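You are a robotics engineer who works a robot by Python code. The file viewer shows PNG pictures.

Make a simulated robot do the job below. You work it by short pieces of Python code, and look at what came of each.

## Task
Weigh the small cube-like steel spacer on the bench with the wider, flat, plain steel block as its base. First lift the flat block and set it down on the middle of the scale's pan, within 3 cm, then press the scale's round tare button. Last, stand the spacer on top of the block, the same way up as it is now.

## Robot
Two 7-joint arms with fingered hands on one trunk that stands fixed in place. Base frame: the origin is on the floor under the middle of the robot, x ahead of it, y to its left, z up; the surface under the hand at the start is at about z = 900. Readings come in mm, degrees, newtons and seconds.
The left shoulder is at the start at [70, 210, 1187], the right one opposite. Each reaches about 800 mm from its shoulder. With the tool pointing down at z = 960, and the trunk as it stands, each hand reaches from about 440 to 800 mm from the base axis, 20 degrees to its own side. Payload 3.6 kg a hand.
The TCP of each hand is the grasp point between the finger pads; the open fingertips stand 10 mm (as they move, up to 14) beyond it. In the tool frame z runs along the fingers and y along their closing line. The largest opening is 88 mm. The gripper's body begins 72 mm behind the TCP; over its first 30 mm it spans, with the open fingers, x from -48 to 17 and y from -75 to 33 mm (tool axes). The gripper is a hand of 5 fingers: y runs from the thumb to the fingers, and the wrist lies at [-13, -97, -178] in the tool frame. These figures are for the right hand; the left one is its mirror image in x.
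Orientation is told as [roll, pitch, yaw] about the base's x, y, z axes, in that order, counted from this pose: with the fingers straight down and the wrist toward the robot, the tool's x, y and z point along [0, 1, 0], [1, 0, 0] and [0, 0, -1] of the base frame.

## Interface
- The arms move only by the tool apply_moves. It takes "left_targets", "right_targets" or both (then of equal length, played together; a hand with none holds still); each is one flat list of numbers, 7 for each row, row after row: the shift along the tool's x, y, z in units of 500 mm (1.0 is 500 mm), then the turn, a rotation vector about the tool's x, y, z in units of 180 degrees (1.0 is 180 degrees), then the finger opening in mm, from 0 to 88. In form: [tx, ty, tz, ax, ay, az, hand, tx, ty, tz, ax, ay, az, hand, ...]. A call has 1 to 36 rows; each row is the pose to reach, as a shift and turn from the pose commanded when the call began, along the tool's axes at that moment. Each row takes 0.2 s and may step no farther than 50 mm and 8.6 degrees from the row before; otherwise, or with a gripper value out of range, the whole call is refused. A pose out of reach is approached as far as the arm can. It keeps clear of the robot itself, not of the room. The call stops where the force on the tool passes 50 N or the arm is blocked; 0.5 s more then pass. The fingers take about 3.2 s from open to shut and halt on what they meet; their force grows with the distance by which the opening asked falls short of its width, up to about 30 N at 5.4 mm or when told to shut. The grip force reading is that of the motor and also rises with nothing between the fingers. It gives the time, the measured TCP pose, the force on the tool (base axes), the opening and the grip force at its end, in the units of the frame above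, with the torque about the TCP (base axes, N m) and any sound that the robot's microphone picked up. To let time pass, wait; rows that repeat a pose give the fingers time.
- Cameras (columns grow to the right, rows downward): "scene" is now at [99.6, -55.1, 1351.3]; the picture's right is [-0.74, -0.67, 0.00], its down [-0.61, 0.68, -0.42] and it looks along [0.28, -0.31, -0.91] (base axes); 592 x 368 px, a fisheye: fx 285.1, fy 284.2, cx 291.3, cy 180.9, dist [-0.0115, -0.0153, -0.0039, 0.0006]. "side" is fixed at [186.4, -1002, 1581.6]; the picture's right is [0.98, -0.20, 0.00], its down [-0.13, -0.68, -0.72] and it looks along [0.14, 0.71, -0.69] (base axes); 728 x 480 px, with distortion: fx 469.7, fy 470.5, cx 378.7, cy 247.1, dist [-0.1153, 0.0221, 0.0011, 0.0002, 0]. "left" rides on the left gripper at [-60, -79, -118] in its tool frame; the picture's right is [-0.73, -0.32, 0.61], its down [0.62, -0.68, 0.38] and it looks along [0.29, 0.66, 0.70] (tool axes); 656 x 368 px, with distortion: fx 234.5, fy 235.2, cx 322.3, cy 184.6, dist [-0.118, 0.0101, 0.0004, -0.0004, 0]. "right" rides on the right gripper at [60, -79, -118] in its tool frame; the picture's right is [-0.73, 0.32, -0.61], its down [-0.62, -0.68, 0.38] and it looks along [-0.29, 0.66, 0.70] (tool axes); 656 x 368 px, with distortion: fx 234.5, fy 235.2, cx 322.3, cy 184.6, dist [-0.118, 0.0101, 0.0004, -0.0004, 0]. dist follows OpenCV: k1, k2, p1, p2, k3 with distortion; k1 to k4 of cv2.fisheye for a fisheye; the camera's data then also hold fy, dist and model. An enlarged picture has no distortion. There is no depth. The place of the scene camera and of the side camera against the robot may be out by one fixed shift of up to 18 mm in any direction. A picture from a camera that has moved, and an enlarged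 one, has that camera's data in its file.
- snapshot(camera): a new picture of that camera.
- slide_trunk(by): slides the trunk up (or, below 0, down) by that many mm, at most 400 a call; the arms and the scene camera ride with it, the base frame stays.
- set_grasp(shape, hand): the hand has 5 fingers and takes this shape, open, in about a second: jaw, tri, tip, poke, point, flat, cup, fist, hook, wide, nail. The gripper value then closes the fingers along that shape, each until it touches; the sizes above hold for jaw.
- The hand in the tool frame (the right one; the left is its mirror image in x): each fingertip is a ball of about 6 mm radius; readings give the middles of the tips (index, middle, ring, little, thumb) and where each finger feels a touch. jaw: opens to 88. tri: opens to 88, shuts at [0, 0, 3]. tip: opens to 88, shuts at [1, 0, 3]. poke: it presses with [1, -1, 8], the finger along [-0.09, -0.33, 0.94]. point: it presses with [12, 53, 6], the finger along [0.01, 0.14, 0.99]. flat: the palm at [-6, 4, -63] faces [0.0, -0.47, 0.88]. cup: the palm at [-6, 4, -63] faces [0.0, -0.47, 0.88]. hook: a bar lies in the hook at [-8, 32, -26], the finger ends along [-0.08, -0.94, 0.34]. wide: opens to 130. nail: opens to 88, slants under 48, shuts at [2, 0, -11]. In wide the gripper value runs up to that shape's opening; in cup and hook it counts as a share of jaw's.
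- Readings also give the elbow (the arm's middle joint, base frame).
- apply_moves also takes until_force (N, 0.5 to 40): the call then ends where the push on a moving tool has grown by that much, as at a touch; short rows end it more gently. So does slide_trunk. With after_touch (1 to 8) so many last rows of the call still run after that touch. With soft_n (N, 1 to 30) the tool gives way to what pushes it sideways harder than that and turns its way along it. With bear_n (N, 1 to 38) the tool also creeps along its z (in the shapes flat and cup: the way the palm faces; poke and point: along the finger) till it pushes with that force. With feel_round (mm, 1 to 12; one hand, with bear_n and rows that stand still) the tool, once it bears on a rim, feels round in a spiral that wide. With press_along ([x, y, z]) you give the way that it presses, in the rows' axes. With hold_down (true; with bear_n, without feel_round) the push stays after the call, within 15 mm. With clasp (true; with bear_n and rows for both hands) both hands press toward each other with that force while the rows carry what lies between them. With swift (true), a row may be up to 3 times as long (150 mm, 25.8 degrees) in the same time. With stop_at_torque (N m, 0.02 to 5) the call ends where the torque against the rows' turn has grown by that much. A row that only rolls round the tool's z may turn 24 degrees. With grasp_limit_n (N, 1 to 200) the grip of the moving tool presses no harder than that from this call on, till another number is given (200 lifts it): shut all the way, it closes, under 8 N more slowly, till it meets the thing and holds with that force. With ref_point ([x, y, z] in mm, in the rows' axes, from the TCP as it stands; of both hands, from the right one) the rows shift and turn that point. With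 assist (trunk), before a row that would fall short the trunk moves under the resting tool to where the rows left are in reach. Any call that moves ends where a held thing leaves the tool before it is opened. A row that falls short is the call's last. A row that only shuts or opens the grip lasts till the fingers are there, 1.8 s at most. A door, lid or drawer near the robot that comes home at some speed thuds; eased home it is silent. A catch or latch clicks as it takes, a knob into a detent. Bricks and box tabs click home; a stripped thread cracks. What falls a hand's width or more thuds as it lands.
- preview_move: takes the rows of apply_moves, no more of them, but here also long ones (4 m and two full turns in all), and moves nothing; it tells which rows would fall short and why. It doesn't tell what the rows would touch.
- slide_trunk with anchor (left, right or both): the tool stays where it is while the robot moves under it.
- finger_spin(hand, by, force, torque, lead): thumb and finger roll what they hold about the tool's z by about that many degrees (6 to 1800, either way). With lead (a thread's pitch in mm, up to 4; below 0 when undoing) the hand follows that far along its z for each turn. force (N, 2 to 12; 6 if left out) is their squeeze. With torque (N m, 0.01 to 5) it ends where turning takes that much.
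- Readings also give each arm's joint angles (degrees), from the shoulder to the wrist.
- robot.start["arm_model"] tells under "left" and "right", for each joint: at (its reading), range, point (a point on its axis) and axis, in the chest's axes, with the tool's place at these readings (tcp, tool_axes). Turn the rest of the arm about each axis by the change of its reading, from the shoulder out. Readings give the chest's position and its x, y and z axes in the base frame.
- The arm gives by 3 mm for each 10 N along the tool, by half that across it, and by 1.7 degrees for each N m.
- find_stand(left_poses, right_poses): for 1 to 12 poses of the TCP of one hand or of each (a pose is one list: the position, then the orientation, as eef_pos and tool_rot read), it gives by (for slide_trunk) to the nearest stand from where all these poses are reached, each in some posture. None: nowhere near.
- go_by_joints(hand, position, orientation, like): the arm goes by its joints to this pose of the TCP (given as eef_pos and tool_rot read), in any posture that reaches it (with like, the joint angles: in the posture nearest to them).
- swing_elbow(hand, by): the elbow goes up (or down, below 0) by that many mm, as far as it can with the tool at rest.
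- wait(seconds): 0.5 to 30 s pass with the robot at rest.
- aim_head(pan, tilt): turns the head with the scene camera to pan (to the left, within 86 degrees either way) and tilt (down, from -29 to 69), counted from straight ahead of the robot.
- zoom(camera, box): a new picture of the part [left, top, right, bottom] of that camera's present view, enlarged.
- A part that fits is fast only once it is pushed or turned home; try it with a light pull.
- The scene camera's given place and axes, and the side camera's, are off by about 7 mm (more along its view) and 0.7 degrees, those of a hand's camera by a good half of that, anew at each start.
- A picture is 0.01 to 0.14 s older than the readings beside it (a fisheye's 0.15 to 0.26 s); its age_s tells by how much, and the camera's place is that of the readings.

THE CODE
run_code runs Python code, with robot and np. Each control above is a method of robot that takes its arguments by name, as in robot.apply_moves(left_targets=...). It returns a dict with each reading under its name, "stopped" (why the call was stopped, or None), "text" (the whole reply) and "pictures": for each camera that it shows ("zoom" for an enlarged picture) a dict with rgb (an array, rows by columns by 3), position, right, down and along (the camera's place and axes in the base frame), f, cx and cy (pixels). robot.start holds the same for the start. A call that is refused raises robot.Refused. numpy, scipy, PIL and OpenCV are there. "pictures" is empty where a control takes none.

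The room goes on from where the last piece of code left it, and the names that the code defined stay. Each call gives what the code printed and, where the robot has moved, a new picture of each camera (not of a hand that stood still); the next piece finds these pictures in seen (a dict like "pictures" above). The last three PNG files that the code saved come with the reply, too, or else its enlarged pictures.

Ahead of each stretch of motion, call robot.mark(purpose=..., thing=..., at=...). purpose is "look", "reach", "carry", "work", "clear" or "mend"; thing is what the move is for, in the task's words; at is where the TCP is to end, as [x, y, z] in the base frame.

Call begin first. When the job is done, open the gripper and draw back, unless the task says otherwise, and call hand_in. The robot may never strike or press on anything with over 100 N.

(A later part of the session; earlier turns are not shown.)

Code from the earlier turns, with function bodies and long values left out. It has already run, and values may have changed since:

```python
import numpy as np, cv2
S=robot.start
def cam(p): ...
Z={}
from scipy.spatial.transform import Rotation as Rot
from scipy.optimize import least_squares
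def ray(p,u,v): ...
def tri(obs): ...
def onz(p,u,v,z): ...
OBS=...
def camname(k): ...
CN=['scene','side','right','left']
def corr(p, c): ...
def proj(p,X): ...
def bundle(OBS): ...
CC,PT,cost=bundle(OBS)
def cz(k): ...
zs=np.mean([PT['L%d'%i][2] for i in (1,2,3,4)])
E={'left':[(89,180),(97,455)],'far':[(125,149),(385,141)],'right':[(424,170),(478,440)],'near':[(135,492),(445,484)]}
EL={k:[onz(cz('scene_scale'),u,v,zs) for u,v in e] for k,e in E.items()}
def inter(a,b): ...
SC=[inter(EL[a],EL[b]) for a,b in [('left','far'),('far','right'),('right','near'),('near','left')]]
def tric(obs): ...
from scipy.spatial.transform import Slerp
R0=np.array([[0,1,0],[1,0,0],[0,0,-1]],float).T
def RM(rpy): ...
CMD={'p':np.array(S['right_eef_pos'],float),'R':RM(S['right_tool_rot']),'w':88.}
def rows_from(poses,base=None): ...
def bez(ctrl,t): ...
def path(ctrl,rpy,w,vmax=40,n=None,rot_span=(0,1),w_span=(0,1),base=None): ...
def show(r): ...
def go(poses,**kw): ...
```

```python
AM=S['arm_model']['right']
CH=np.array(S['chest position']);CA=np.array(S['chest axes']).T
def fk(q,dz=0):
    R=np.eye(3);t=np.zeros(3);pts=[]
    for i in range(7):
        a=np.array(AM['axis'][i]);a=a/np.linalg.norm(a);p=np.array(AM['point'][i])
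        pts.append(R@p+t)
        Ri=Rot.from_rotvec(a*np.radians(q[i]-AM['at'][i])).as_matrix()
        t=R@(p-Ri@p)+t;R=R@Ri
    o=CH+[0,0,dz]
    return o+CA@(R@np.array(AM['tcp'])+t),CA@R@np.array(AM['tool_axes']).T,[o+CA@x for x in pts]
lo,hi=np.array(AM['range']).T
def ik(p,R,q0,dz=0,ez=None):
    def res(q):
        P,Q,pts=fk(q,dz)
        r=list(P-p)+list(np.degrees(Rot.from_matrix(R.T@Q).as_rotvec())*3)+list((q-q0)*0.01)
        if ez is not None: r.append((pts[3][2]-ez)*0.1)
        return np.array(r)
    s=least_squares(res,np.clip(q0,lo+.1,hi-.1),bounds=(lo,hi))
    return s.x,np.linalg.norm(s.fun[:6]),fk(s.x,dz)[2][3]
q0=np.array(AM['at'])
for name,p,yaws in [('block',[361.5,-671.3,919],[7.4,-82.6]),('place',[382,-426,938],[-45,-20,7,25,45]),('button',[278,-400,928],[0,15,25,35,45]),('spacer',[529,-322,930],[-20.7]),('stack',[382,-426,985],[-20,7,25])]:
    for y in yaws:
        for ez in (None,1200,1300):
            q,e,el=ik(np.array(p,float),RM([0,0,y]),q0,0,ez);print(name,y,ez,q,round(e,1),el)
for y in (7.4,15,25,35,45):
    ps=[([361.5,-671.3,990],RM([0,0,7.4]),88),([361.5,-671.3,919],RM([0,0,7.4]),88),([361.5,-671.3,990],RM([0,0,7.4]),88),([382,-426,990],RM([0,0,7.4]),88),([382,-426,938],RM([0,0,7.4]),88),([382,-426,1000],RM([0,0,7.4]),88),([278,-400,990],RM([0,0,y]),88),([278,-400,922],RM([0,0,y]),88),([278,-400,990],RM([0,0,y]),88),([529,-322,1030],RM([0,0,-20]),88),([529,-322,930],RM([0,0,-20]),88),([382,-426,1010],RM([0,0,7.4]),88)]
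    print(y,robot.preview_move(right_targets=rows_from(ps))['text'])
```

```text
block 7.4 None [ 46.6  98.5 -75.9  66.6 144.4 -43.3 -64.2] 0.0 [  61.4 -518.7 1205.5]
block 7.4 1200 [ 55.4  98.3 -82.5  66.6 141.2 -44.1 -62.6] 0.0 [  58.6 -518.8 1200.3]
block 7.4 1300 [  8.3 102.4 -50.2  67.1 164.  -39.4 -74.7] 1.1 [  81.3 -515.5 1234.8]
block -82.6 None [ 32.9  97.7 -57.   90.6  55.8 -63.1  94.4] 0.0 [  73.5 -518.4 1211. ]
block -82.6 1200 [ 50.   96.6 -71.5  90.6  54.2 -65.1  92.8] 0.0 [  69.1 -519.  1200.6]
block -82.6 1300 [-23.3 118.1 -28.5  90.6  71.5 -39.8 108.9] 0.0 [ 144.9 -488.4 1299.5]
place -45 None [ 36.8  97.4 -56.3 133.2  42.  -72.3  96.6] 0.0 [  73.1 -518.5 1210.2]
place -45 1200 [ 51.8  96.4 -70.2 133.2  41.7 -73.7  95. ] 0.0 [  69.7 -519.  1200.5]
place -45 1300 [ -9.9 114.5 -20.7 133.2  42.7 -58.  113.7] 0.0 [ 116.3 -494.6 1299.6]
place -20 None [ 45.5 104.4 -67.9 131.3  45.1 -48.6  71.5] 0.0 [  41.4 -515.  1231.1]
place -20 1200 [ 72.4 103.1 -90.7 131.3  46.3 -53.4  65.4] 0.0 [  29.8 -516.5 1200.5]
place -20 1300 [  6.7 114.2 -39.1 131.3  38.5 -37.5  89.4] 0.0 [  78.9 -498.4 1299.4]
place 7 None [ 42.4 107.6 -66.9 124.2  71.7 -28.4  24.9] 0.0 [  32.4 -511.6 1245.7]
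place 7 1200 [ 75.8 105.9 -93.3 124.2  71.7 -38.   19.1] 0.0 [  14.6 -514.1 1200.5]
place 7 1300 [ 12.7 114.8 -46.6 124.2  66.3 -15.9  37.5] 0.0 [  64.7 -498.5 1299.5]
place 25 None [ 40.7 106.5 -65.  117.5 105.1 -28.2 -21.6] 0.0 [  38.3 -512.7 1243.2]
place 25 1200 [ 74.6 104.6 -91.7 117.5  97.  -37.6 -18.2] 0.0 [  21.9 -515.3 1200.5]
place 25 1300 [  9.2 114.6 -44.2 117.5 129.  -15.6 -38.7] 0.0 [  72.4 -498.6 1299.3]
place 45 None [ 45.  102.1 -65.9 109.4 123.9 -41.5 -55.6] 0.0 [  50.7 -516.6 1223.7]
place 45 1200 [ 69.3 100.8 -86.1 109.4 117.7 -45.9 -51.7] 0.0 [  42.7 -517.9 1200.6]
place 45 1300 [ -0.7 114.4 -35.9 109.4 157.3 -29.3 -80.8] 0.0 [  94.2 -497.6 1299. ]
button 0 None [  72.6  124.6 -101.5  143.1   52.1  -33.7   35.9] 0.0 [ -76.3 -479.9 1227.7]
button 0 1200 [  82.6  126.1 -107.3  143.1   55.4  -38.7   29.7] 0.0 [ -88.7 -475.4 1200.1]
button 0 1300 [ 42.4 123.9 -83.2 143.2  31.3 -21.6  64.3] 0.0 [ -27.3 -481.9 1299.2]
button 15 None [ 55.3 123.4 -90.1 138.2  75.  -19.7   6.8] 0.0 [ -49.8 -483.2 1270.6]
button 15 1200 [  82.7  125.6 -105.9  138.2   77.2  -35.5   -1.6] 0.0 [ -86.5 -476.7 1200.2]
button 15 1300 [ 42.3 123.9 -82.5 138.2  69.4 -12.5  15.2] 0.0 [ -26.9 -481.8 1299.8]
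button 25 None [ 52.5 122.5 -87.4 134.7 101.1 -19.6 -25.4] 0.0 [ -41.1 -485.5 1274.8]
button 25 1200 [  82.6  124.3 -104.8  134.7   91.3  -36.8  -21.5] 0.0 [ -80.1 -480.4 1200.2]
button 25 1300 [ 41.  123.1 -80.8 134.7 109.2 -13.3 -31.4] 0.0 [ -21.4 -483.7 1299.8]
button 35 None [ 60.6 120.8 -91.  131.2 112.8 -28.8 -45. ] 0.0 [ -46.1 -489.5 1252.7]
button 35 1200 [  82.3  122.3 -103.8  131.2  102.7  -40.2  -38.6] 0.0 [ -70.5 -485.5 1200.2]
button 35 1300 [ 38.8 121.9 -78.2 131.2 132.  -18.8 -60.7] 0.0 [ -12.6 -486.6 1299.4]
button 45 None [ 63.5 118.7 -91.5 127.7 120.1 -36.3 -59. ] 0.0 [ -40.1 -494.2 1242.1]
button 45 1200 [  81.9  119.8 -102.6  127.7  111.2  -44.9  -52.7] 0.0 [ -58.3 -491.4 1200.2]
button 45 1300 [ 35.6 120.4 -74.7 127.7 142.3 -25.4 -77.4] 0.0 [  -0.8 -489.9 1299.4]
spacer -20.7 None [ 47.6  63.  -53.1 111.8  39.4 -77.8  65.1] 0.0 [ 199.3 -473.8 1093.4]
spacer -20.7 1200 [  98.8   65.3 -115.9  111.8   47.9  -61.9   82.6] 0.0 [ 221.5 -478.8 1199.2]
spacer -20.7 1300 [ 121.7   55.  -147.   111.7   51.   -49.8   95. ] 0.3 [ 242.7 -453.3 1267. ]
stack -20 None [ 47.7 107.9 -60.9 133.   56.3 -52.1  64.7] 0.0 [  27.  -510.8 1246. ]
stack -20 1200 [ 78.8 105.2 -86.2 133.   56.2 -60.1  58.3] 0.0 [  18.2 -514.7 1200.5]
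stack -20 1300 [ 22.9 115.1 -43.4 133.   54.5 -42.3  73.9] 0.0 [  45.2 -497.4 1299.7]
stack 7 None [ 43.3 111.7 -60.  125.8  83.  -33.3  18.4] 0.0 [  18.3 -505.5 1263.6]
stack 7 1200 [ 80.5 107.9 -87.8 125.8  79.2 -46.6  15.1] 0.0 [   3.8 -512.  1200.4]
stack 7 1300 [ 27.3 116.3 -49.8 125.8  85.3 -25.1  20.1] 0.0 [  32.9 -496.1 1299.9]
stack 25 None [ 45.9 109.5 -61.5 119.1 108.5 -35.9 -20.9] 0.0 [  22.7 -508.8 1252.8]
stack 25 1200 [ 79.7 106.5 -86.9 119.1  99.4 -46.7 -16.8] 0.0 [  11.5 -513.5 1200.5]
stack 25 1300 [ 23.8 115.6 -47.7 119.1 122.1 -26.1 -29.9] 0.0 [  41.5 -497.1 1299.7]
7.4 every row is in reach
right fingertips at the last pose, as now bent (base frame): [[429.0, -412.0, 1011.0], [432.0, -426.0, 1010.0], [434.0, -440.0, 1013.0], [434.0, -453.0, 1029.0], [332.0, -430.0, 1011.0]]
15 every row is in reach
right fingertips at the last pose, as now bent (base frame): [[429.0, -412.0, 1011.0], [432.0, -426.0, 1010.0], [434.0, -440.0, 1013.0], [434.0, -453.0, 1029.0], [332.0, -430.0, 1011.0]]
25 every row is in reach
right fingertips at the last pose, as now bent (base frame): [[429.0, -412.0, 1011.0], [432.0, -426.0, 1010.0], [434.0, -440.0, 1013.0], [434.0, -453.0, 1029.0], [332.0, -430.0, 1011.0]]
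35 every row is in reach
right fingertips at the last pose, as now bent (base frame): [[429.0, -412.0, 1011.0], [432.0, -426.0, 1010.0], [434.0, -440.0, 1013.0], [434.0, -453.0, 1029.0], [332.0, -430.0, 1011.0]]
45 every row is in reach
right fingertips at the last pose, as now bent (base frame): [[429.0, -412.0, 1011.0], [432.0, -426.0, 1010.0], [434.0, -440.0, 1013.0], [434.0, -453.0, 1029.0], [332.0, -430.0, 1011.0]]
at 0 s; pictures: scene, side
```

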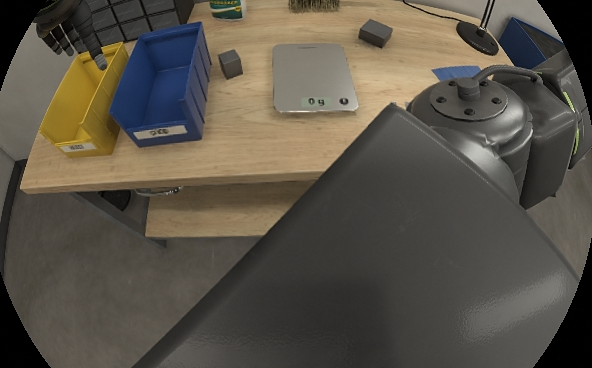

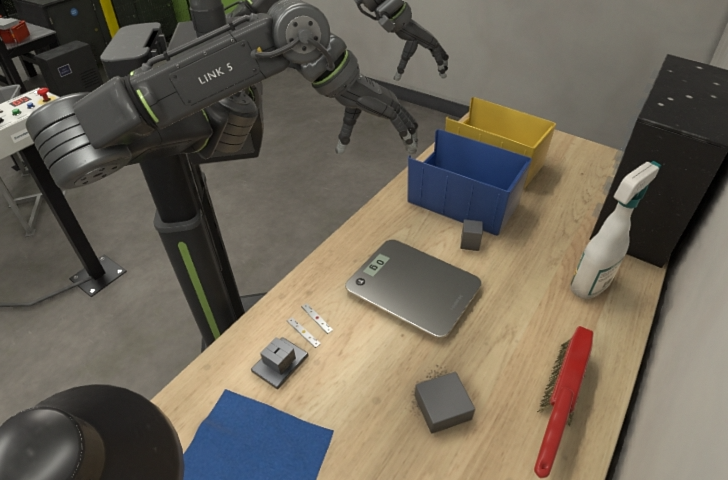

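```python
Rb=RM([0,0,7.4]);BL=np.array([361.5,-671.3,919.])+4*Rb[:,0]
robot.mark(purpose='reach',thing='flat steel block',at=[float(x) for x in BL])
ps=path([[BL[0]-10,BL[1]+45,1120],[BL[0],BL[1],1060],[BL[0],BL[1],968]],[0,0,7.4],88,vmax=45)
r=go(ps)
Z['r_b2']=robot.zoom(camera='right',box=[220,130,460,368])['pictures']['zoom']
Z['side_b2']=robot.zoom(camera='side',box=[360,320,540,450])['pictures']['zoom']
```

```text
time: 4.0
left_eef_pos: [469.1, -76.3, 1174.6]
left_tool_rot: [0.0, 0.0, -0.1]
left_contact_force: [1.0, 0.2, -0.1]
left_ft_torque: [-0.01, 0.0, -0.01]
left_width: 87.6
left_grip_force: 0.1
left_shape: jaw
left_fingertips: [[-4.3, 49.5, 1.1], [9.4, 50.2, 3.4], [23.4, 50.2, -0.2], [36.0, 47.8, -16.7], [-0.2, -50.0, -0.1]]
left_joint angles: [128.8, 8.3, -100.3, 98.0, -89.6, 79.8, -90.4]
left_elbow: [312.4, 226.2, 1374.4]
right_eef_pos: [360.8, -664.8, 971.0]
right_tool_rot: [0.1, -0.1, 7.3]
right_contact_force: [0.6, -0.2, 0.4]
right_ft_torque: [0.01, 0.03, 0.0]
right_width: 87.9
right_grip_force: 0.1
right_shape: jaw
right_fingertips: [[5.1, 49.9, 1.4], [-8.7, 49.8, 3.0], [-22.3, 50.2, -0.3], [-36.0, 48.2, -15.5], [-0.3, -49.9, 1.9]]
right_joint angles: [64.4, 103.1, -80.3, 72.5, 129.4, -50.5, -52.0]
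right_elbow: [32.8, -515.8, 1208.4]
right joints allow a turn about the tool's z of: [30.0, -30.0]
trunk travel left (down, up): [-723.0, 217.0]
chest position: [2.8, -2.4, 1186.8]
chest axes: [[1.0, 0.0, -0.0018], [0.0, 1.0, 0.0022], [0.0018, -0.0022, 1.0]]
head pan, tilt: [-48.0, 65.3]
at 4 s; pictures: scene, right, side, 029_zoom.png, 030_zoom.png
```

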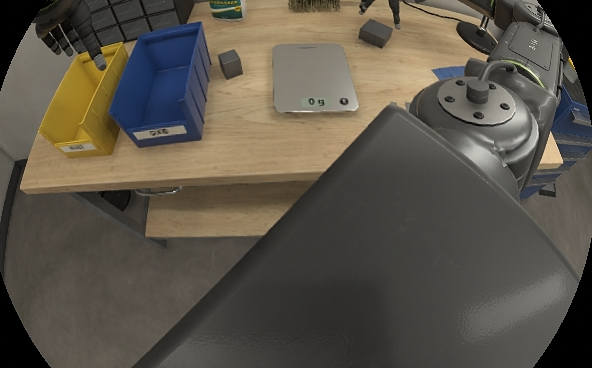

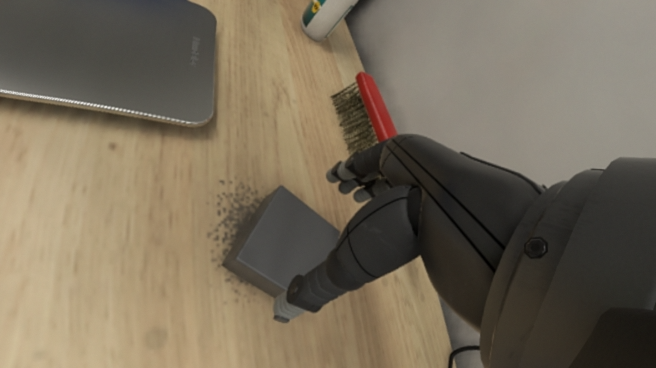

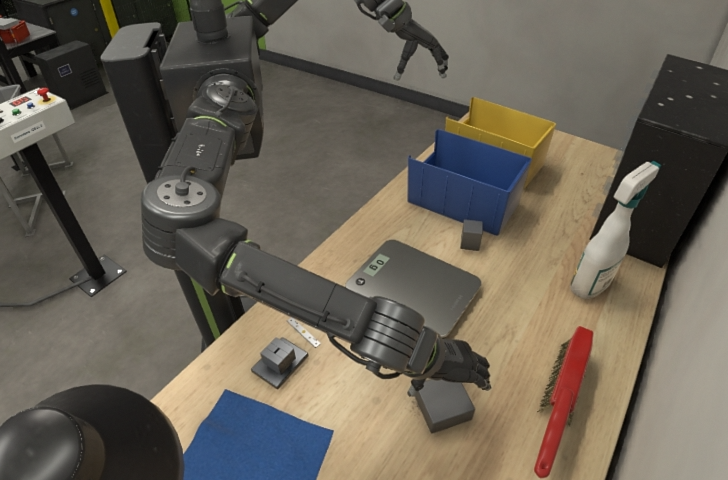

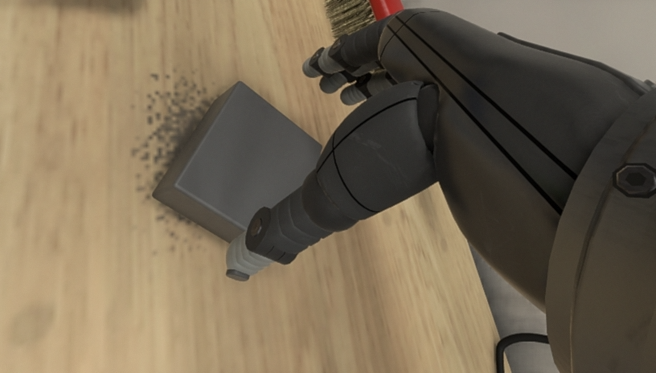

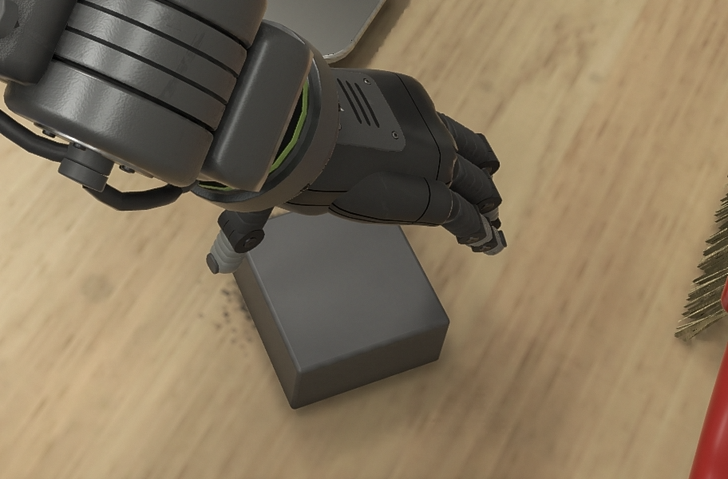

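```python
print(CMD['p'])
print('Q',onz(cz('r_b2'),240,80,933.4),PT['Q']);print('P',onz(cz('r_b2'),175,185,933.4),PT['P']);print('p',onz(cz('r_b2'),151,196,900),PT['p'])
def tips(r): return np.array(r['right_eef_pos'])+np.array(r['right_fingertips'])@RM(r['right_tool_rot']).T
T=tips(r);print(T)
for t in T: print(proj(cz('side_b2'),t),proj(cz('r_b2'),t))
print(Z['r_b2']['position'],seen['right']['position'],np.array(r['right_eef_pos'])+RM(r['right_tool_rot'])@[60,-79,-118])
Z['scene_b2']=robot.zoom(camera='scene',box=[345,0,410,55])['pictures']['zoom']
for t in T: print(proj(cz('scene_b2'),t))
for c in 'PQRS': print(c,proj(cz('scene_b2'),PT[c]))
```

```text
[ 361.  -667.3  968. ]
Q [ 392.6 -632.8  933.4] [ 391.3 -632.7  933.4]
P [ 324.4 -642.5  933.4] [ 322.8 -641.6  933.5]
p [ 323.6 -642.   900. ] [ 322.3 -641.6  900.1]
[[ 409.6 -653.4  969.7]
 [ 411.3 -667.1  968.1]
 [ 413.4 -680.5  971.3]
 [ 413.2 -694.4  986.5]
 [ 311.3 -671.4  969. ]]
[444.9 172.1] [313.7  62.8]
[459.4 201.5] [328.9  79.3]
[476.8 224.7] [349.2  91.2]
[494.5 235.5] [384.7  99. ]
[231.9 252.6] [244.5 249. ]
[ 274.2 -615.4 1088. ] [ 274.2 -615.4 1088. ] [ 274.6 -615.6 1089. ]
[149.  201.4]
[166.7 186.4]
[186.4 156.3]
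[222.7  90.5]
[425.6 300.5]
P [309.7 431.1]
Q [131.2 357.6]
R [219.3 257.7]
S [392.8 325.8]
at 4 s; pictures: 032_zoom.png
```

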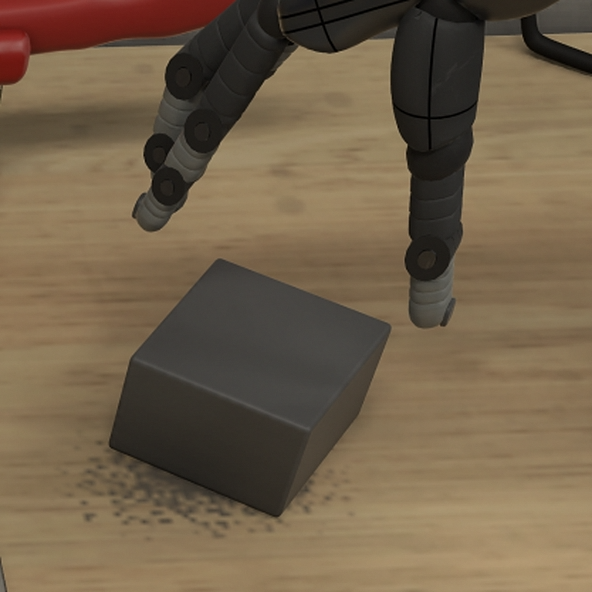

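```python
BL=np.array([362.,-668.,918.])
r=go(path([BL],[0,0,7.4],88,n=6),until_force=8)
if not r['stopped']:
    r=go([(CMD['p'],CMD['R'],0)]*2)
Z['side_b3']=robot.zoom(camera='side',box=[360,320,540,450])['pictures']['zoom']
Z['scene_b3']=robot.zoom(camera='scene',box=[345,0,410,55])['pictures']['zoom']
```

```text
time: 6.7
left_eef_pos: [469.1, -76.4, 1174.6]
left_tool_rot: [0.0, 0.0, -0.1]
left_contact_force: [-0.3, -0.2, 0.7]
left_ft_torque: [-0.01, 0.0, 0.0]
left_width: 87.6
left_grip_force: 0.1
left_shape: jaw
left_fingertips: [[-4.3, 49.5, 1.1], [9.4, 50.2, 3.4], [23.4, 50.2, -0.2], [36.0, 47.8, -16.7], [-0.2, -50.0, -0.1]]
left_joint angles: [128.8, 8.3, -100.3, 98.0, -89.6, 79.8, -90.4]
left_elbow: [312.4, 226.2, 1374.4]
right_eef_pos: [361.2, -665.1, 919.4]
right_tool_rot: [0.2, 0.0, 7.4]
right_contact_force: [1.0, 0.9, 0.5]
right_ft_torque: [-0.03, -0.02, -0.02]
right_width: 87.9
right_grip_force: 0.1
right_shape: jaw
right_fingertips: [[5.1, 49.9, 1.4], [-8.7, 49.8, 3.0], [-22.3, 50.2, -0.3], [-36.0, 48.2, -15.5], [-0.3, -49.9, 1.9]]
right_joint angles: [63.7, 99.9, -88.3, 69.9, 136.9, -44.0, -59.2]
right_elbow: [53.1, -515.8, 1196.5]
right joints allow a turn about the tool's z of: [20.0, -30.0]
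trunk travel left (down, up): [-723.0, 217.0]
chest position: [2.9, -2.4, 1186.8]
chest axes: [[1.0, 0.0, -0.0019], [0.0, 1.0, 0.0023], [0.0019, -0.0023, 1.0]]
head pan, tilt: [-48.0, 65.3]
time: 8.7
left_eef_pos: [469.2, -76.4, 1174.5]
left_tool_rot: [0.0, 0.0, -0.1]
left_contact_force: [0.1, 0.0, 0.1]
left_mean force: [0.1, -0.28, 0.23]
left_ft_torque: [0.03, 0.01, 0.03]
left_width: 87.6
left_grip_force: 0.1
left_shape: jaw
left_fingertips: [[-4.3, 49.5, 1.1], [9.4, 50.2, 3.4], [23.4, 50.2, -0.2], [36.0, 47.8, -16.7], [-0.2, -50.0, -0.1]]
left_joint angles: [128.8, 8.3, -100.3, 98.0, -89.6, 79.8, -90.4]
left_elbow: [312.4, 226.2, 1374.4]
right_eef_pos: [361.0, -665.1, 919.4]
right_tool_rot: [0.0, -0.1, 7.6]
right_contact_force: [0.8, -1.2, 0.4]
right_mean force: [0.64, -0.02, 0.19]
right_ft_torque: [-0.08, 0.1, 0.21]
right_width: 63.2
right_grip_force: 29.7
right_shape: jaw
right_fingertips: [[5.2, 38.6, 3.9], [-8.8, 39.1, 3.0], [-23.4, 38.2, 0.6], [-35.8, 40.0, -11.5], [0.5, -36.6, 2.8]]
right_touch: [[5.0, 35.8, 4.0], [-9.3, 36.0, 2.0], [-22.9, 36.0, 0.7], [-36.2, 35.7, -14.6], [-0.6, -33.8, 2.8]]
right_joint angles: [63.8, 99.9, -88.3, 69.8, 136.8, -44.2, -59.5]
right_elbow: [49.9, -520.8, 1196.6]
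right joints allow a turn about the tool's z of: [20.0, -30.0]
trunk travel left (down, up): [-723.0, 217.0]
chest position: [3.0, -2.4, 1186.8]
chest axes: [[1.0, -0.0001, -0.002], [0.0001, 1.0, 0.0023], [0.002, -0.0023, 1.0]]
head pan, tilt: [-48.0, 65.3]
at 9 s; pictures: scene, right, side, 035_zoom.png, 036_zoom.png
```

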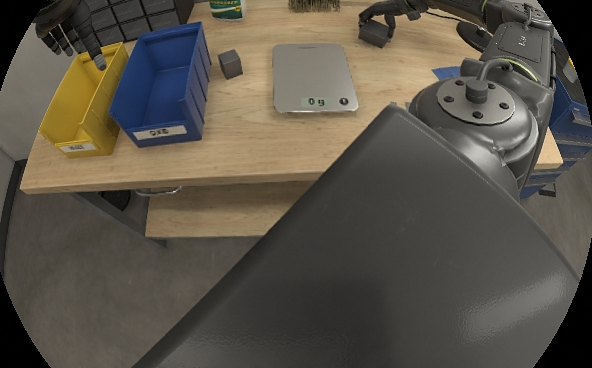

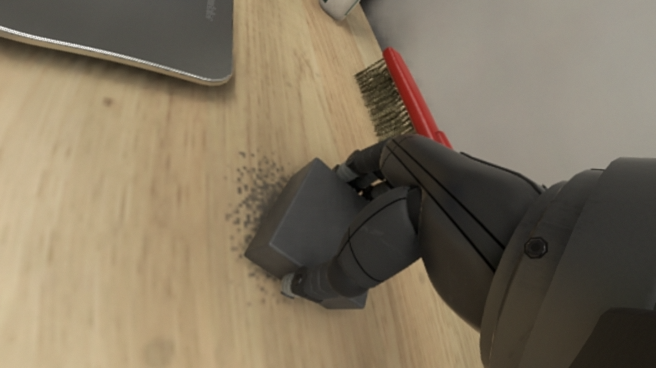

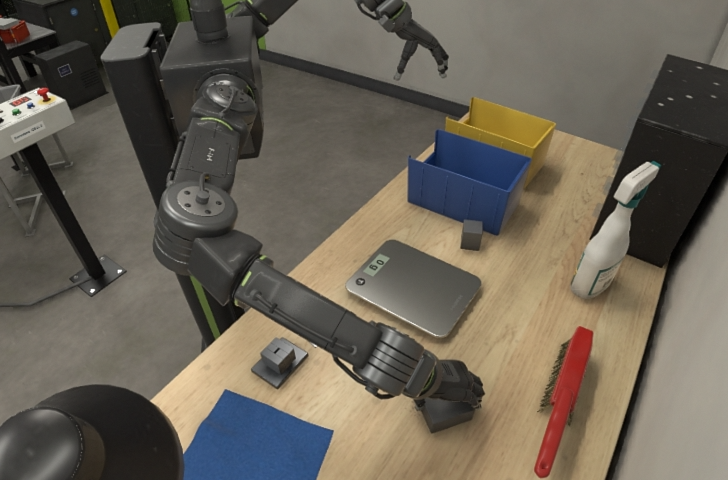

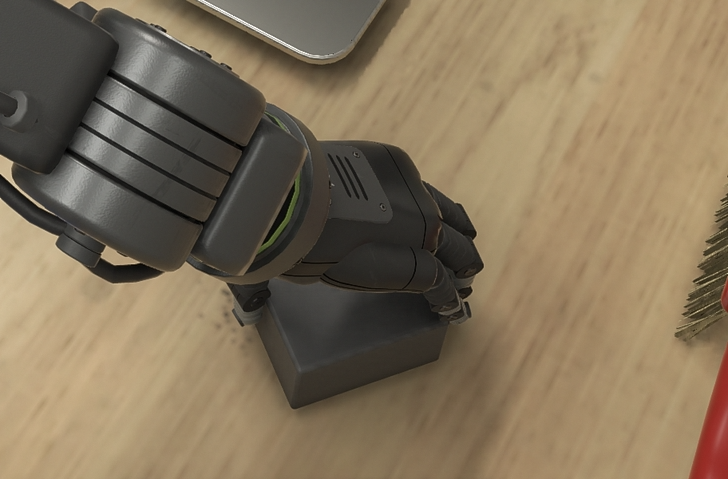

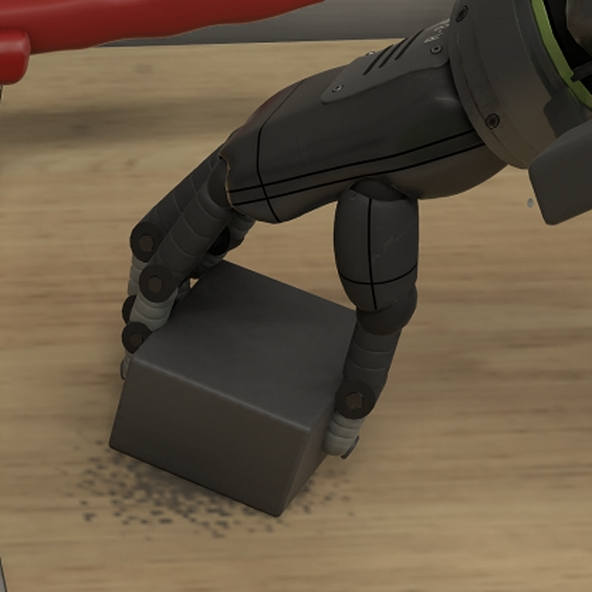

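```python
PLACE=np.array([379.5,-418.5,938.5])
robot.mark(purpose='carry',thing='flat steel block',at=[float(x) for x in PLACE])
r=go(path([CMD['p']+[0,0,35],CMD['p']+[1,12,55]],[0,0,7.4],0,n=7))
Z['side_b4']=robot.zoom(camera='side',box=[360,300,540,430])['pictures']['zoom']
Z['scene_b4']=robot.zoom(camera='scene',box=[345,0,410,55])['pictures']['zoom']
```

```text
time: 10.5
left_eef_pos: [468.5, -77.2, 1173.7]
left_tool_rot: [0.0, 0.0, 0.0]
left_contact_force: [-0.3, 0.7, 0.2]
left_ft_torque: [0.0, 0.0, 0.03]
left_width: 87.6
left_grip_force: 0.2
left_shape: jaw
left_fingertips: [[-4.3, 49.5, 1.1], [9.4, 50.2, 3.4], [23.4, 50.2, -0.2], [36.0, 47.8, -16.7], [-0.2, -50.0, -0.1]]
left_joint angles: [128.9, 8.6, -100.3, 98.3, -89.6, 79.8, -90.4]
left_elbow: [311.4, 228.3, 1376.0]
right_eef_pos: [362.6, -654.7, 975.7]
right_tool_rot: [0.3, 0.0, 7.3]
right_contact_force: [1.0, -0.5, -13.5]
right_ft_torque: [0.04, 0.05, 0.0]
right_width: 63.2
right_grip_force: 30.5
right_shape: jaw
right_fingertips: [[5.2, 38.6, 3.9], [-9.0, 39.3, 4.4], [-23.4, 38.2, 0.6], [-36.1, 39.2, -12.2], [0.7, -37.0, 2.7]]
right_touch: [[4.8, 36.3, 4.5], [-8.7, 36.5, 4.0], [-22.4, 34.6, -0.6], [-36.3, 35.1, -12.5], [1.9, -33.1, 1.8]]
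right_joint angles: [63.4, 104.6, -78.6, 76.4, 127.6, -49.6, -48.7]
right_elbow: [29.7, -514.2, 1212.5]
right joints allow a turn about the tool's z of: [100.0, -30.0]
trunk travel left (down, up): [-723.0, 217.0]
chest position: [2.8, -5.1, 1187.1]
chest axes: [[1.0, 0.0, -0.0029], [0.0, 1.0, 0.0043], [0.0029, -0.0043, 1.0]]
head pan, tilt: [-48.0, 65.3]
at 10 s; pictures: scene, right, side, 039_zoom.png, 040_zoom.png
```

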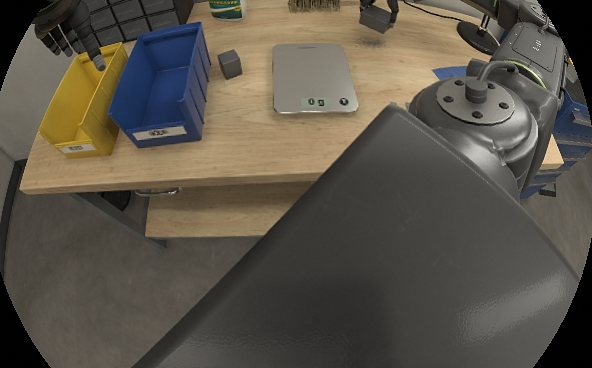

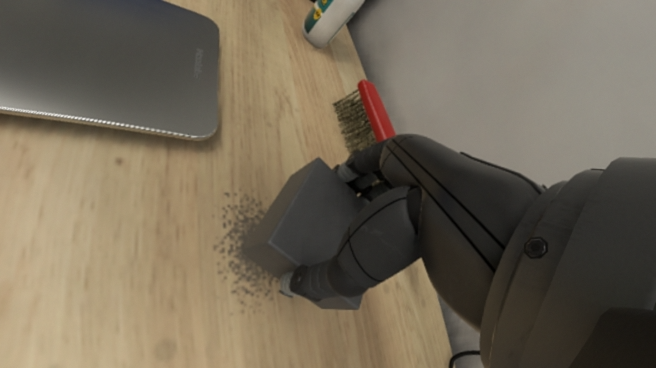

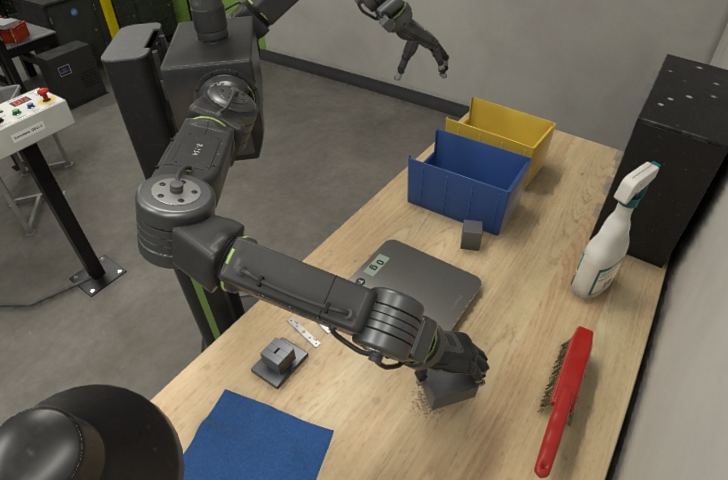

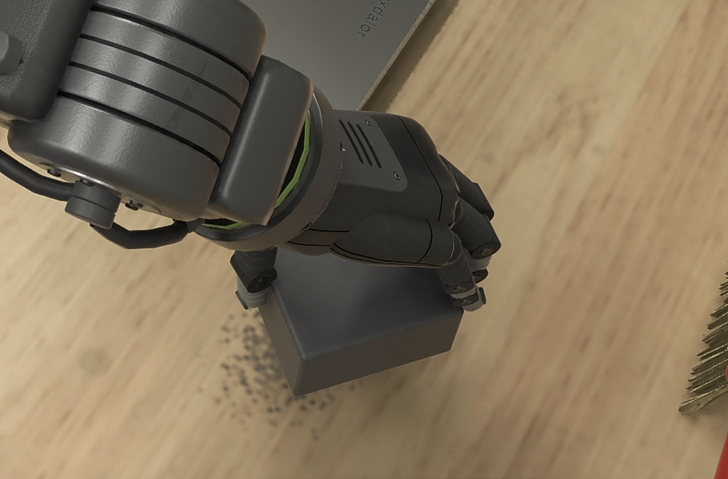

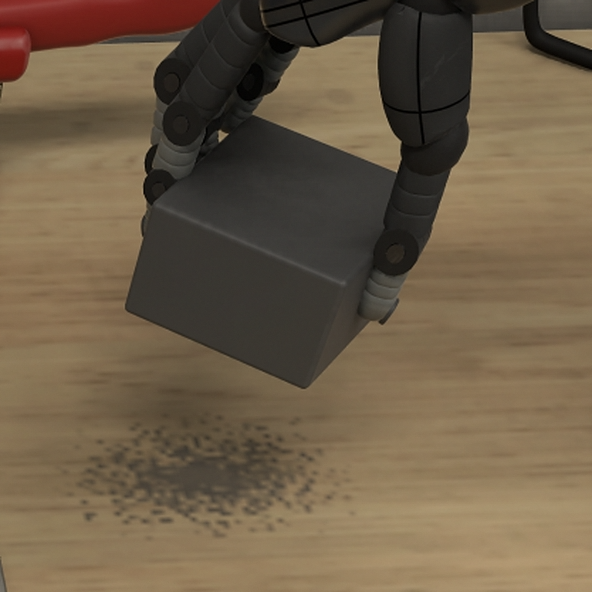

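```python
def boxpts(a,h): 
    a=a/2;h=h/2
    return {'P':[-a,a,h],'Q':[a,a,h],'R':[a,-a,h],'S':[-a,-a,h],'p':[-a,a,-h],'q':[a,a,-h],'r':[a,-a,-h],'s':[-a,-a,-h]}
def fitbox(obs,a,h,c0,yaw0):
    B=boxpts(a,h)
    def res(v):
        R=Rot.from_euler('xyz',v[3:],degrees=True).as_matrix()
        return np.concatenate([proj(cz(k),v[:3]+R@B[c])-[u,w] for k,c,u,w in obs])
    s=least_squares(res,np.r_[c0,0,0,yaw0]);return s.x,np.abs(s.fun).max()
o1=[('scene_b4','Q',150,205),('scene_b4','P',345,283),('scene_b4','R',255,113),('scene_b4','q',124,311),('scene_b4','p',307,390)]
o2=[('side_b4','S',304,360),('side_b4','s',296,398),('side_b4','r',451,348)]
o3=[('r_4','Q',319,157),('r_4','P',268,243),('r_4','p',242,255),('r_4','S',359,310)]
Z['r_4']=seen['right']
print(fitbox(o1+o2,69,33.4,[362,-660,970],7),fitbox(o1+o2+o3,69,33.4,[362,-660,970],7))
```

```text
(array([ 362.5, -660.5,  969.3,    2.1,   -0.2,    5.9]), np.float64(5.335590957906106)) (array([ 362.8, -661. ,  969.4,    2. ,    0.2,    5.8]), np.float64(5.586923069071645))
at 10 s; pictures: none, as the robot has not moved
```

```python
robot.mark(purpose='carry',thing='flat steel block',at=[381.,-420.,940.])
r=go(path([[368,-590,990],[381,-420,1000],[381,-420,953]],[-1.5,0,7.4],0,vmax=32))
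if not r['stopped'] and r['right_contact_force'][2]<-9:
    p0=CMD['p'].copy()
    r=go([(p0-[0,0,d],CMD['R'],0) for d in (3,6,8,10,11.5,13,14.5,16,17.5,19)],until_force=9)
Z['side_b5']=robot.zoom(camera='side',box=[330,200,510,350])['pictures']['zoom']
Z['scene_b5']=robot.zoom(camera='scene',box=[255,30,375,125])['pictures']['zoom']
```

```text
time: 13.8
left_eef_pos: [468.5, -76.8, 1173.5]
left_tool_rot: [0.0, 0.0, 0.0]
left_contact_force: [-0.5, -0.3, 0.2]
left_ft_torque: [-0.01, 0.01, 0.0]
left_width: 87.6
left_grip_force: 0.1
left_shape: jaw
left_fingertips: [[-4.3, 49.5, 1.1], [9.4, 50.2, 3.4], [23.4, 50.2, -0.2], [36.0, 47.8, -16.7], [-0.2, -50.0, -0.1]]
left_joint angles: [128.9, 8.4, -100.3, 98.2, -89.6, 79.8, -90.3]
left_elbow: [313.4, 226.1, 1376.0]
right_eef_pos: [382.1, -417.7, 955.6]
right_tool_rot: [-1.3, 0.1, 7.4]
right_contact_force: [-1.2, 0.2, -12.8]
right_ft_torque: [0.05, 0.02, -0.01]
right_width: 61.2
right_grip_force: 30.4
right_shape: jaw
right_fingertips: [[5.2, 38.6, 3.9], [-8.4, 38.3, 4.5], [-23.5, 39.6, 1.3], [-35.8, 39.8, -11.5], [-0.1, -37.4, 2.8]]
right_touch: [[4.6, 36.2, 4.5], [-7.2, 35.8, 4.2], [-23.1, 35.7, 1.4], [-36.4, 36.5, -12.4], [-1.7, -33.7, 0.9]]
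right_joint angles: [45.9, 109.3, -66.2, 128.1, 71.0, -32.7, 26.4]
right_elbow: [23.1, -506.8, 1250.5]
right joints allow a turn about the tool's z of: [50.0, 0.0]
trunk travel left (down, up): [-723.0, 217.0]
chest position: [3.6, -4.3, 1187.1]
chest axes: [[1.0, 0.0, -0.0031], [0.0, 1.0, 0.0031], [0.0031, -0.0031, 1.0]]
head pan, tilt: [-48.0, 65.3]
time: 16.5
left_eef_pos: [468.5, -75.4, 1174.5]
left_tool_rot: [0.0, 0.0, -0.1]
left_contact_force: [-0.1, -0.3, 0.2]
left_ft_torque: [0.02, 0.0, 0.02]
left_width: 87.6
left_grip_force: 0.2
left_shape: jaw
left_fingertips: [[-4.3, 49.5, 1.1], [9.4, 50.2, 3.4], [23.4, 50.2, -0.2], [36.0, 47.8, -16.7], [-0.2, -50.0, -0.1]]
left_joint angles: [128.8, 8.2, -100.3, 98.0, -89.6, 79.8, -90.4]
left_elbow: [313.7, 222.5, 1376.0]
right_eef_pos: [380.3, -418.8, 938.6]
right_tool_rot: [-1.7, 0.3, 7.3]
right_contact_force: [0.5, 0.7, -5.4]
right_ft_torque: [-0.04, 0.14, -0.05]
right_width: 59.5
right_grip_force: 29.9
right_shape: jaw
right_fingertips: [[6.0, 38.8, 2.9], [-9.0, 40.7, 3.0], [-23.5, 39.6, 1.3], [-35.8, 41.3, -13.1], [1.1, -37.0, 2.9]]
right_touch: [[5.9, 35.7, 2.6], [-9.0, 35.8, 3.0], [-22.8, 35.9, 1.5], [-36.3, 35.5, -12.2], [1.1, -34.2, 2.9]]
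right_joint angles: [45.1, 107.7, -68.2, 127.3, 66.3, -31.5, 29.3]
right_elbow: [31.2, -510.4, 1242.0]
right joints allow a turn about the tool's z of: [50.0, 0.0]
trunk travel left (down, up): [-723.0, 217.0]
chest position: [2.7, -3.6, 1186.0]
chest axes: [[1.0, 0.0, -0.0023], [0.0, 1.0, 0.0022], [0.0023, -0.0022, 1.0]]
head pan, tilt: [-48.0, 65.3]
at 16 s; pictures: scene, right, side, 044_zoom.png, 045_zoom.png
```

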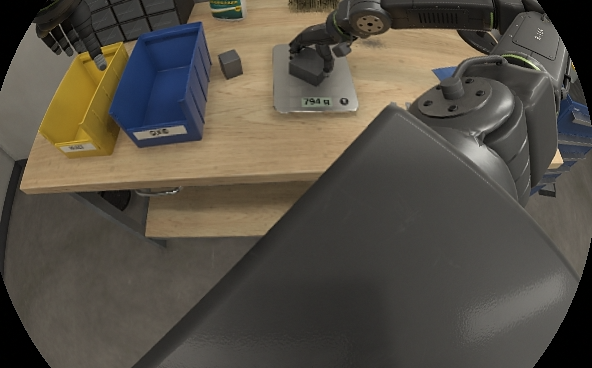

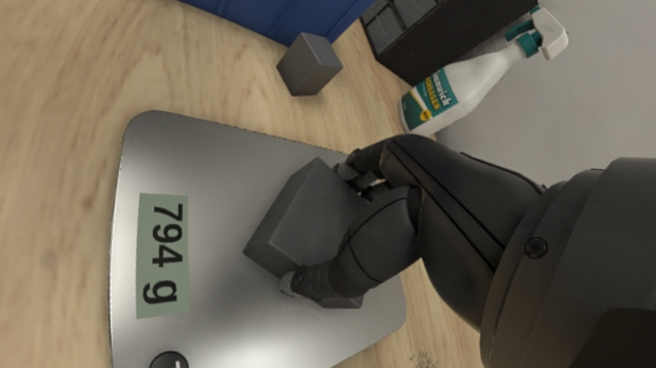

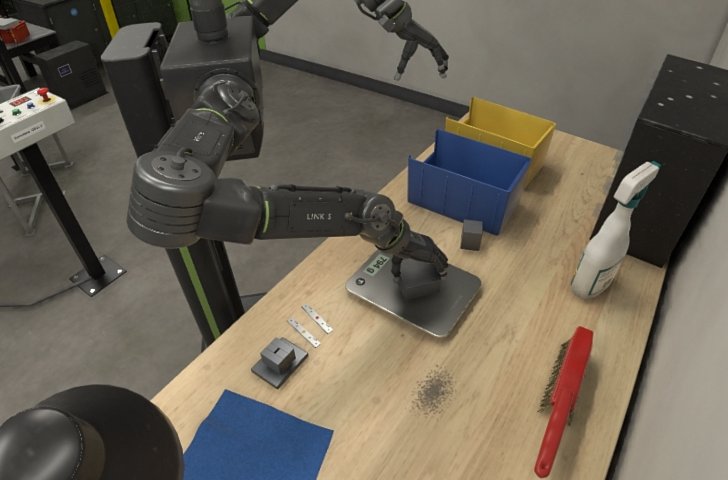

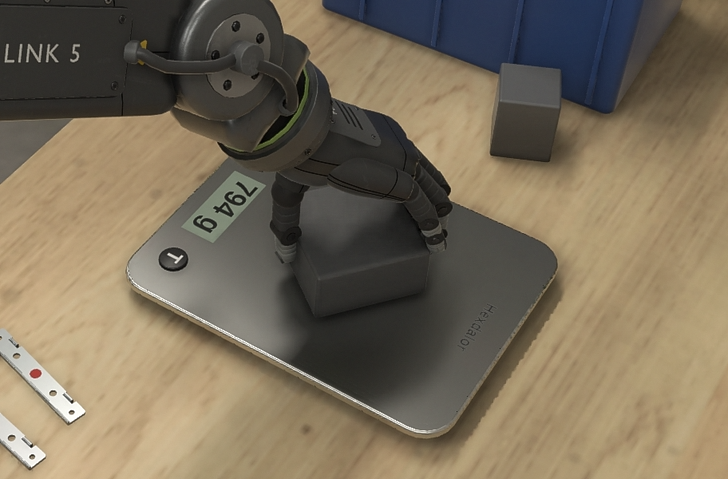

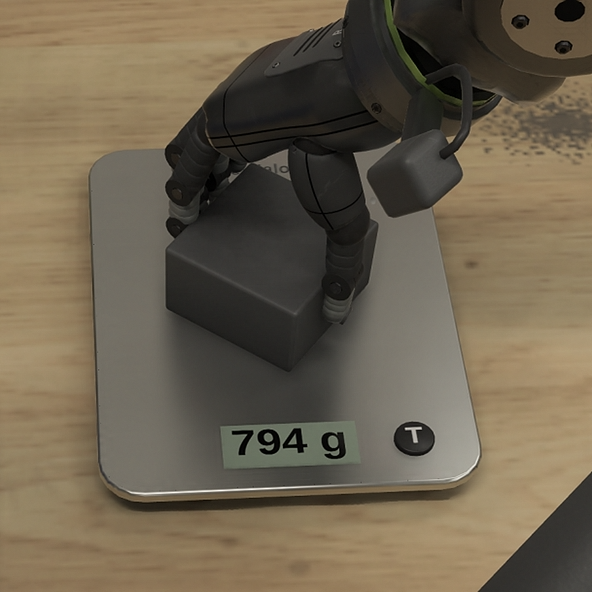

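```python
print(r['stopped'],CMD['p'])
robot.mark(purpose='clear',thing='flat steel block',at=[381.,-420.,975.])
r=go([(CMD['p'],CMD['R'],88)])
assert r['right_width']>84
robot.mark(purpose='reach',thing="scale's round tare button",at=[279.,-401.,940.])
r=go(path([[381,-420,1000],[375,-418,1012],[279,-402,1005],[279,-402,968]],[0,0,14],88,vmax=30))
r=robot.set_grasp(shape='poke',hand='right');show(r)
Z['scene_t']=robot.zoom(camera='scene',box=[255,30,375,125])['pictures']['zoom']
Z['side_t']=robot.zoom(camera='side',box=[300,190,510,350])['pictures']['zoom']
Z['r_t']=robot.zoom(camera='right',box=[180,130,460,368])['pictures']['zoom']
```

```text
None [ 381. -420.  934.]
time: 19.2
left_eef_pos: [468.3, -75.1, 1174.7]
left_tool_rot: [0.0, 0.0, 0.0]
left_contact_force: [0.4, 0.1, 0.8]
left_mean force: [-0.07, 0.05, 0.16]
left_ft_torque: [0.0, 0.01, 0.01]
left_width: 87.6
left_grip_force: 0.1
left_shape: jaw
left_fingertips: [[-4.3, 49.5, 1.1], [9.4, 50.2, 3.4], [23.4, 50.2, -0.2], [36.0, 47.8, -16.7], [-0.2, -50.0, -0.1]]
left_joint angles: [128.8, 8.2, -100.3, 97.9, -89.6, 79.8, -90.4]
left_elbow: [313.7, 222.5, 1376.0]
right_eef_pos: [380.4, -418.0, 940.3]
right_tool_rot: [-1.6, 0.3, 7.5]
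right_contact_force: [0.2, 0.8, -1.0]
right_mean force: [0.34, -0.16, -2.03]
right_ft_torque: [0.03, -0.02, 0.03]
right_width: 78.6
right_grip_force: 0.2
right_shape: jaw
right_fingertips: [[4.5, 49.3, 2.4], [-8.7, 50.0, 3.0], [-23.0, 50.0, -0.2], [-35.9, 47.6, -15.4], [-0.9, -50.2, 1.0]]
right_joint angles: [45.0, 107.8, -68.0, 127.2, 66.9, -31.4, 28.9]
right_elbow: [31.5, -512.0, 1246.2]
right joints allow a turn about the tool's z of: [50.0, 0.0]
trunk travel left (down, up): [-723.0, 217.0]
chest position: [2.2, -3.2, 1186.0]
chest axes: [[1.0, 0.0, -0.0019], [0.0, 1.0, 0.0018], [0.0019, -0.0018, 1.0]]
head pan, tilt: [-48.0, 65.3]
Traceback (most recent call last):
  File "code16", line 5, in <module>
    assert r['right_width']>84
           ^^^^^^^^^^^^^^^^^^^
AssertionError
at 19 s; pictures: scene, right, side
```

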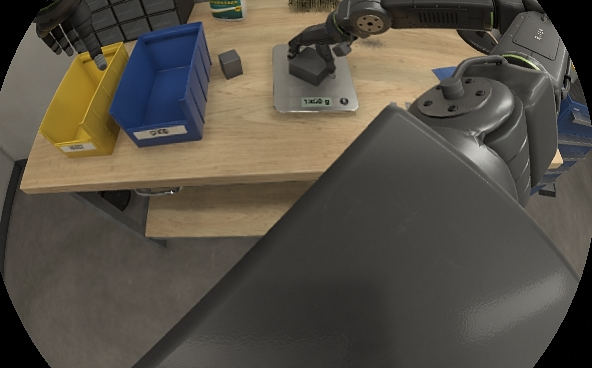

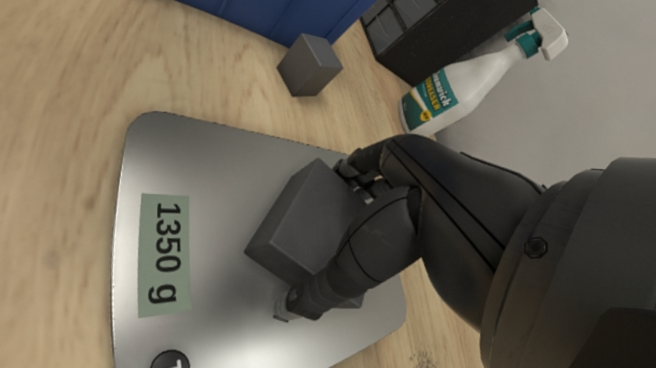

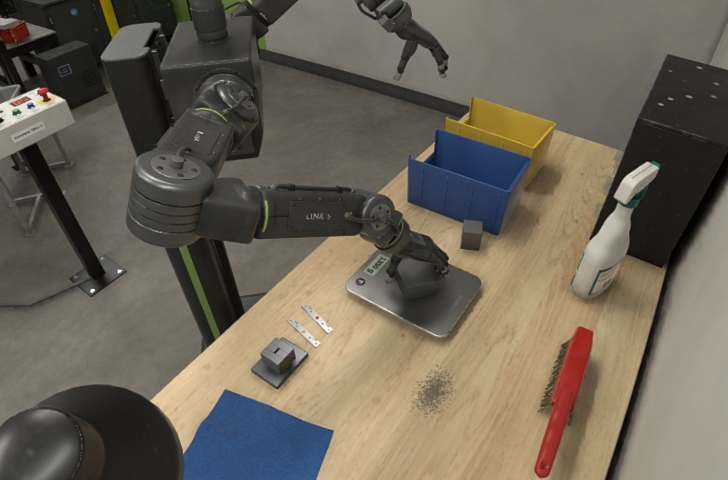

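```python
a=robot.zoom(camera='right',box=[120,130,420,340]);print(a['text'],a['pictures']['zoom']['position'],np.array(r['right_eef_pos'])+RM(r['right_tool_rot'])@[60,-79,-118])
a=robot.zoom(camera='side',box=[380,235,470,310])
a=robot.zoom(camera='scene',box=[275,30,345,100])
```

```text
1.50 times; it has an f, cx and cy of its own [ 293.1 -365.5 1055.3] [ 294.4 -365.5 1057. ]
at 22 s; pictures: 049_zoom.png, 050_zoom.png, 051_zoom.png
```

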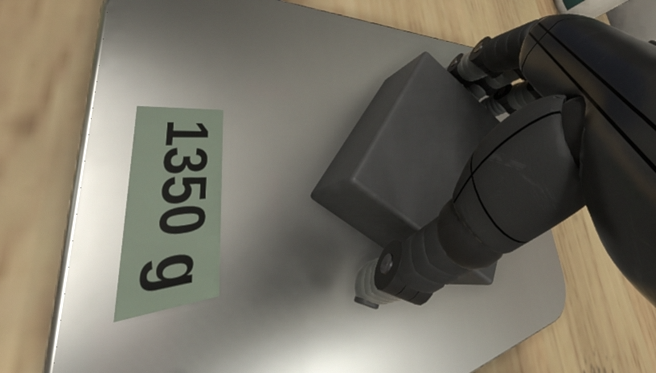

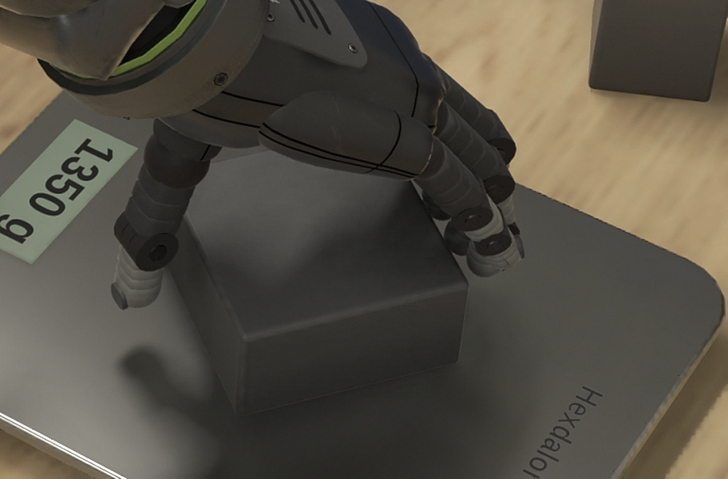

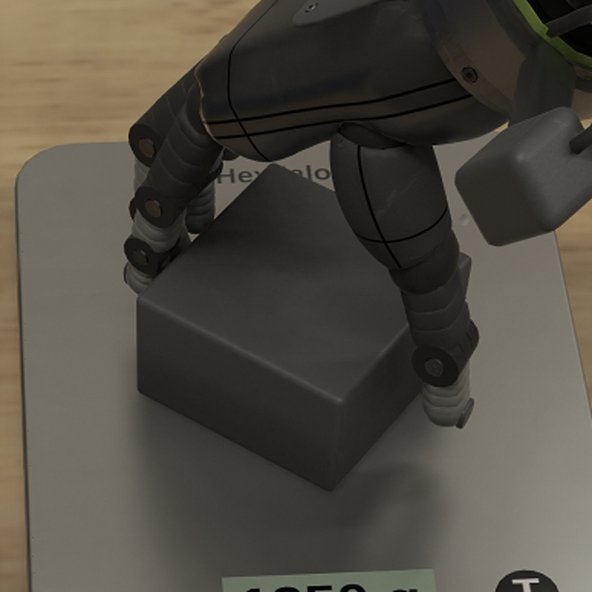

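```python
robot.mark(purpose='reach',thing="scale's round tare button",at=[279.,-401.,940.])
ps=path([[382,-420,1000],[380,-418,1020],[279,-402,1005],[279,-402,968]],[0,0,14],88,vmax=30,rot_span=(0.2,1))
for p in ps: print(p[0])
r=go(ps)
if not r['stopped']:
    r=robot.set_grasp(shape='poke',hand='right');show(r)
Z['scene_t']=robot.zoom(camera='scene',box=[255,30,375,125])['pictures']['zoom']
Z['side_t']=robot.zoom(camera='side',box=[300,190,510,350])['pictures']['zoom']
Z['r_t']=robot.zoom(camera='right',box=[180,130,460,368])['pictures']['zoom']
```

```text
[ 381.1 -420.   939.9]
[ 381.  -419.9  955.6]
[ 377.9 -419.1  978.1]
[ 362.  -415.9  998.7]
[ 334.6 -411.1 1003. ]
[ 308.7 -406.8  997.2]
[ 289.1 -403.6  986.2]
[ 279.9 -402.1  973.8]
[ 279. -402.  968.]
time: 24.4
left_eef_pos: [468.3, -75.2, 1174.7]
left_tool_rot: [0.0, 0.0, -0.1]
left_contact_force: [0.4, 0.2, 0.0]
left_ft_torque: [0.0, -0.01, 0.0]
left_width: 87.6
left_grip_force: 0.0
left_shape: jaw
left_fingertips: [[-4.3, 49.5, 1.1], [9.4, 50.2, 3.4], [23.4, 50.2, -0.2], [36.0, 47.8, -16.7], [-0.2, -50.0, -0.1]]
left_joint angles: [128.7, 8.1, -100.3, 97.8, -89.6, 79.8, -90.5]
left_elbow: [315.8, 224.6, 1376.8]
right_eef_pos: [279.7, -399.2, 972.4]
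right_tool_rot: [0.1, -0.1, 14.0]
right_contact_force: [0.5, 1.0, -0.3]
right_ft_torque: [-0.03, -0.03, -0.01]
right_width: 78.6
right_grip_force: 0.0
right_shape: jaw
right_fingertips: [[4.5, 49.3, 2.4], [-8.7, 50.0, 3.0], [-23.0, 50.0, -0.2], [-35.9, 47.6, -15.4], [-0.9, -50.2, 1.0]]
right_joint angles: [51.0, 130.0, -79.1, 141.1, 91.2, -21.5, -1.5]
right_elbow: [-61.7, -464.5, 1300.9]
right joints allow a turn about the tool's z of: [0.0, 0.0]
trunk travel left (down, up): [-723.0, 217.0]
chest position: [3.1, -1.5, 1187.1]
chest axes: [[1.0, 0.0, -0.0015], [0.0, 1.0, 0.0017], [0.0015, -0.0017, 1.0]]
head pan, tilt: [-48.0, 65.3]
stopped None
time 26.1
right_eef_pos [279.2, -398.9, 972.6]
right_tool_rot [0.1, -0.1, 14.0]
right_contact_force [0.0, -1.2, -0.1]
right_ft_torque [0.01, -0.02, 0.01]
right_width 0.0
right_grip_force 0.0
right_fingertips [[1.4, 0.1, 2.5], [-7.5, -2.4, -36.8], [-20.8, -6.3, -42.9], [-33.7, -7.9, -47.5], [10.9, 0.0, -30.9]]
right_joint angles [51.0, 130.0, -79.0, 141.2, 91.2, -21.6, -1.5]
right_elbow [-62.9, -464.3, 1302.4]
chest position [3.0, -1.4, 1187.1]
at 26 s; pictures: scene, right, side, 054_zoom.png, 055_zoom.png, 056_zoom.png
```

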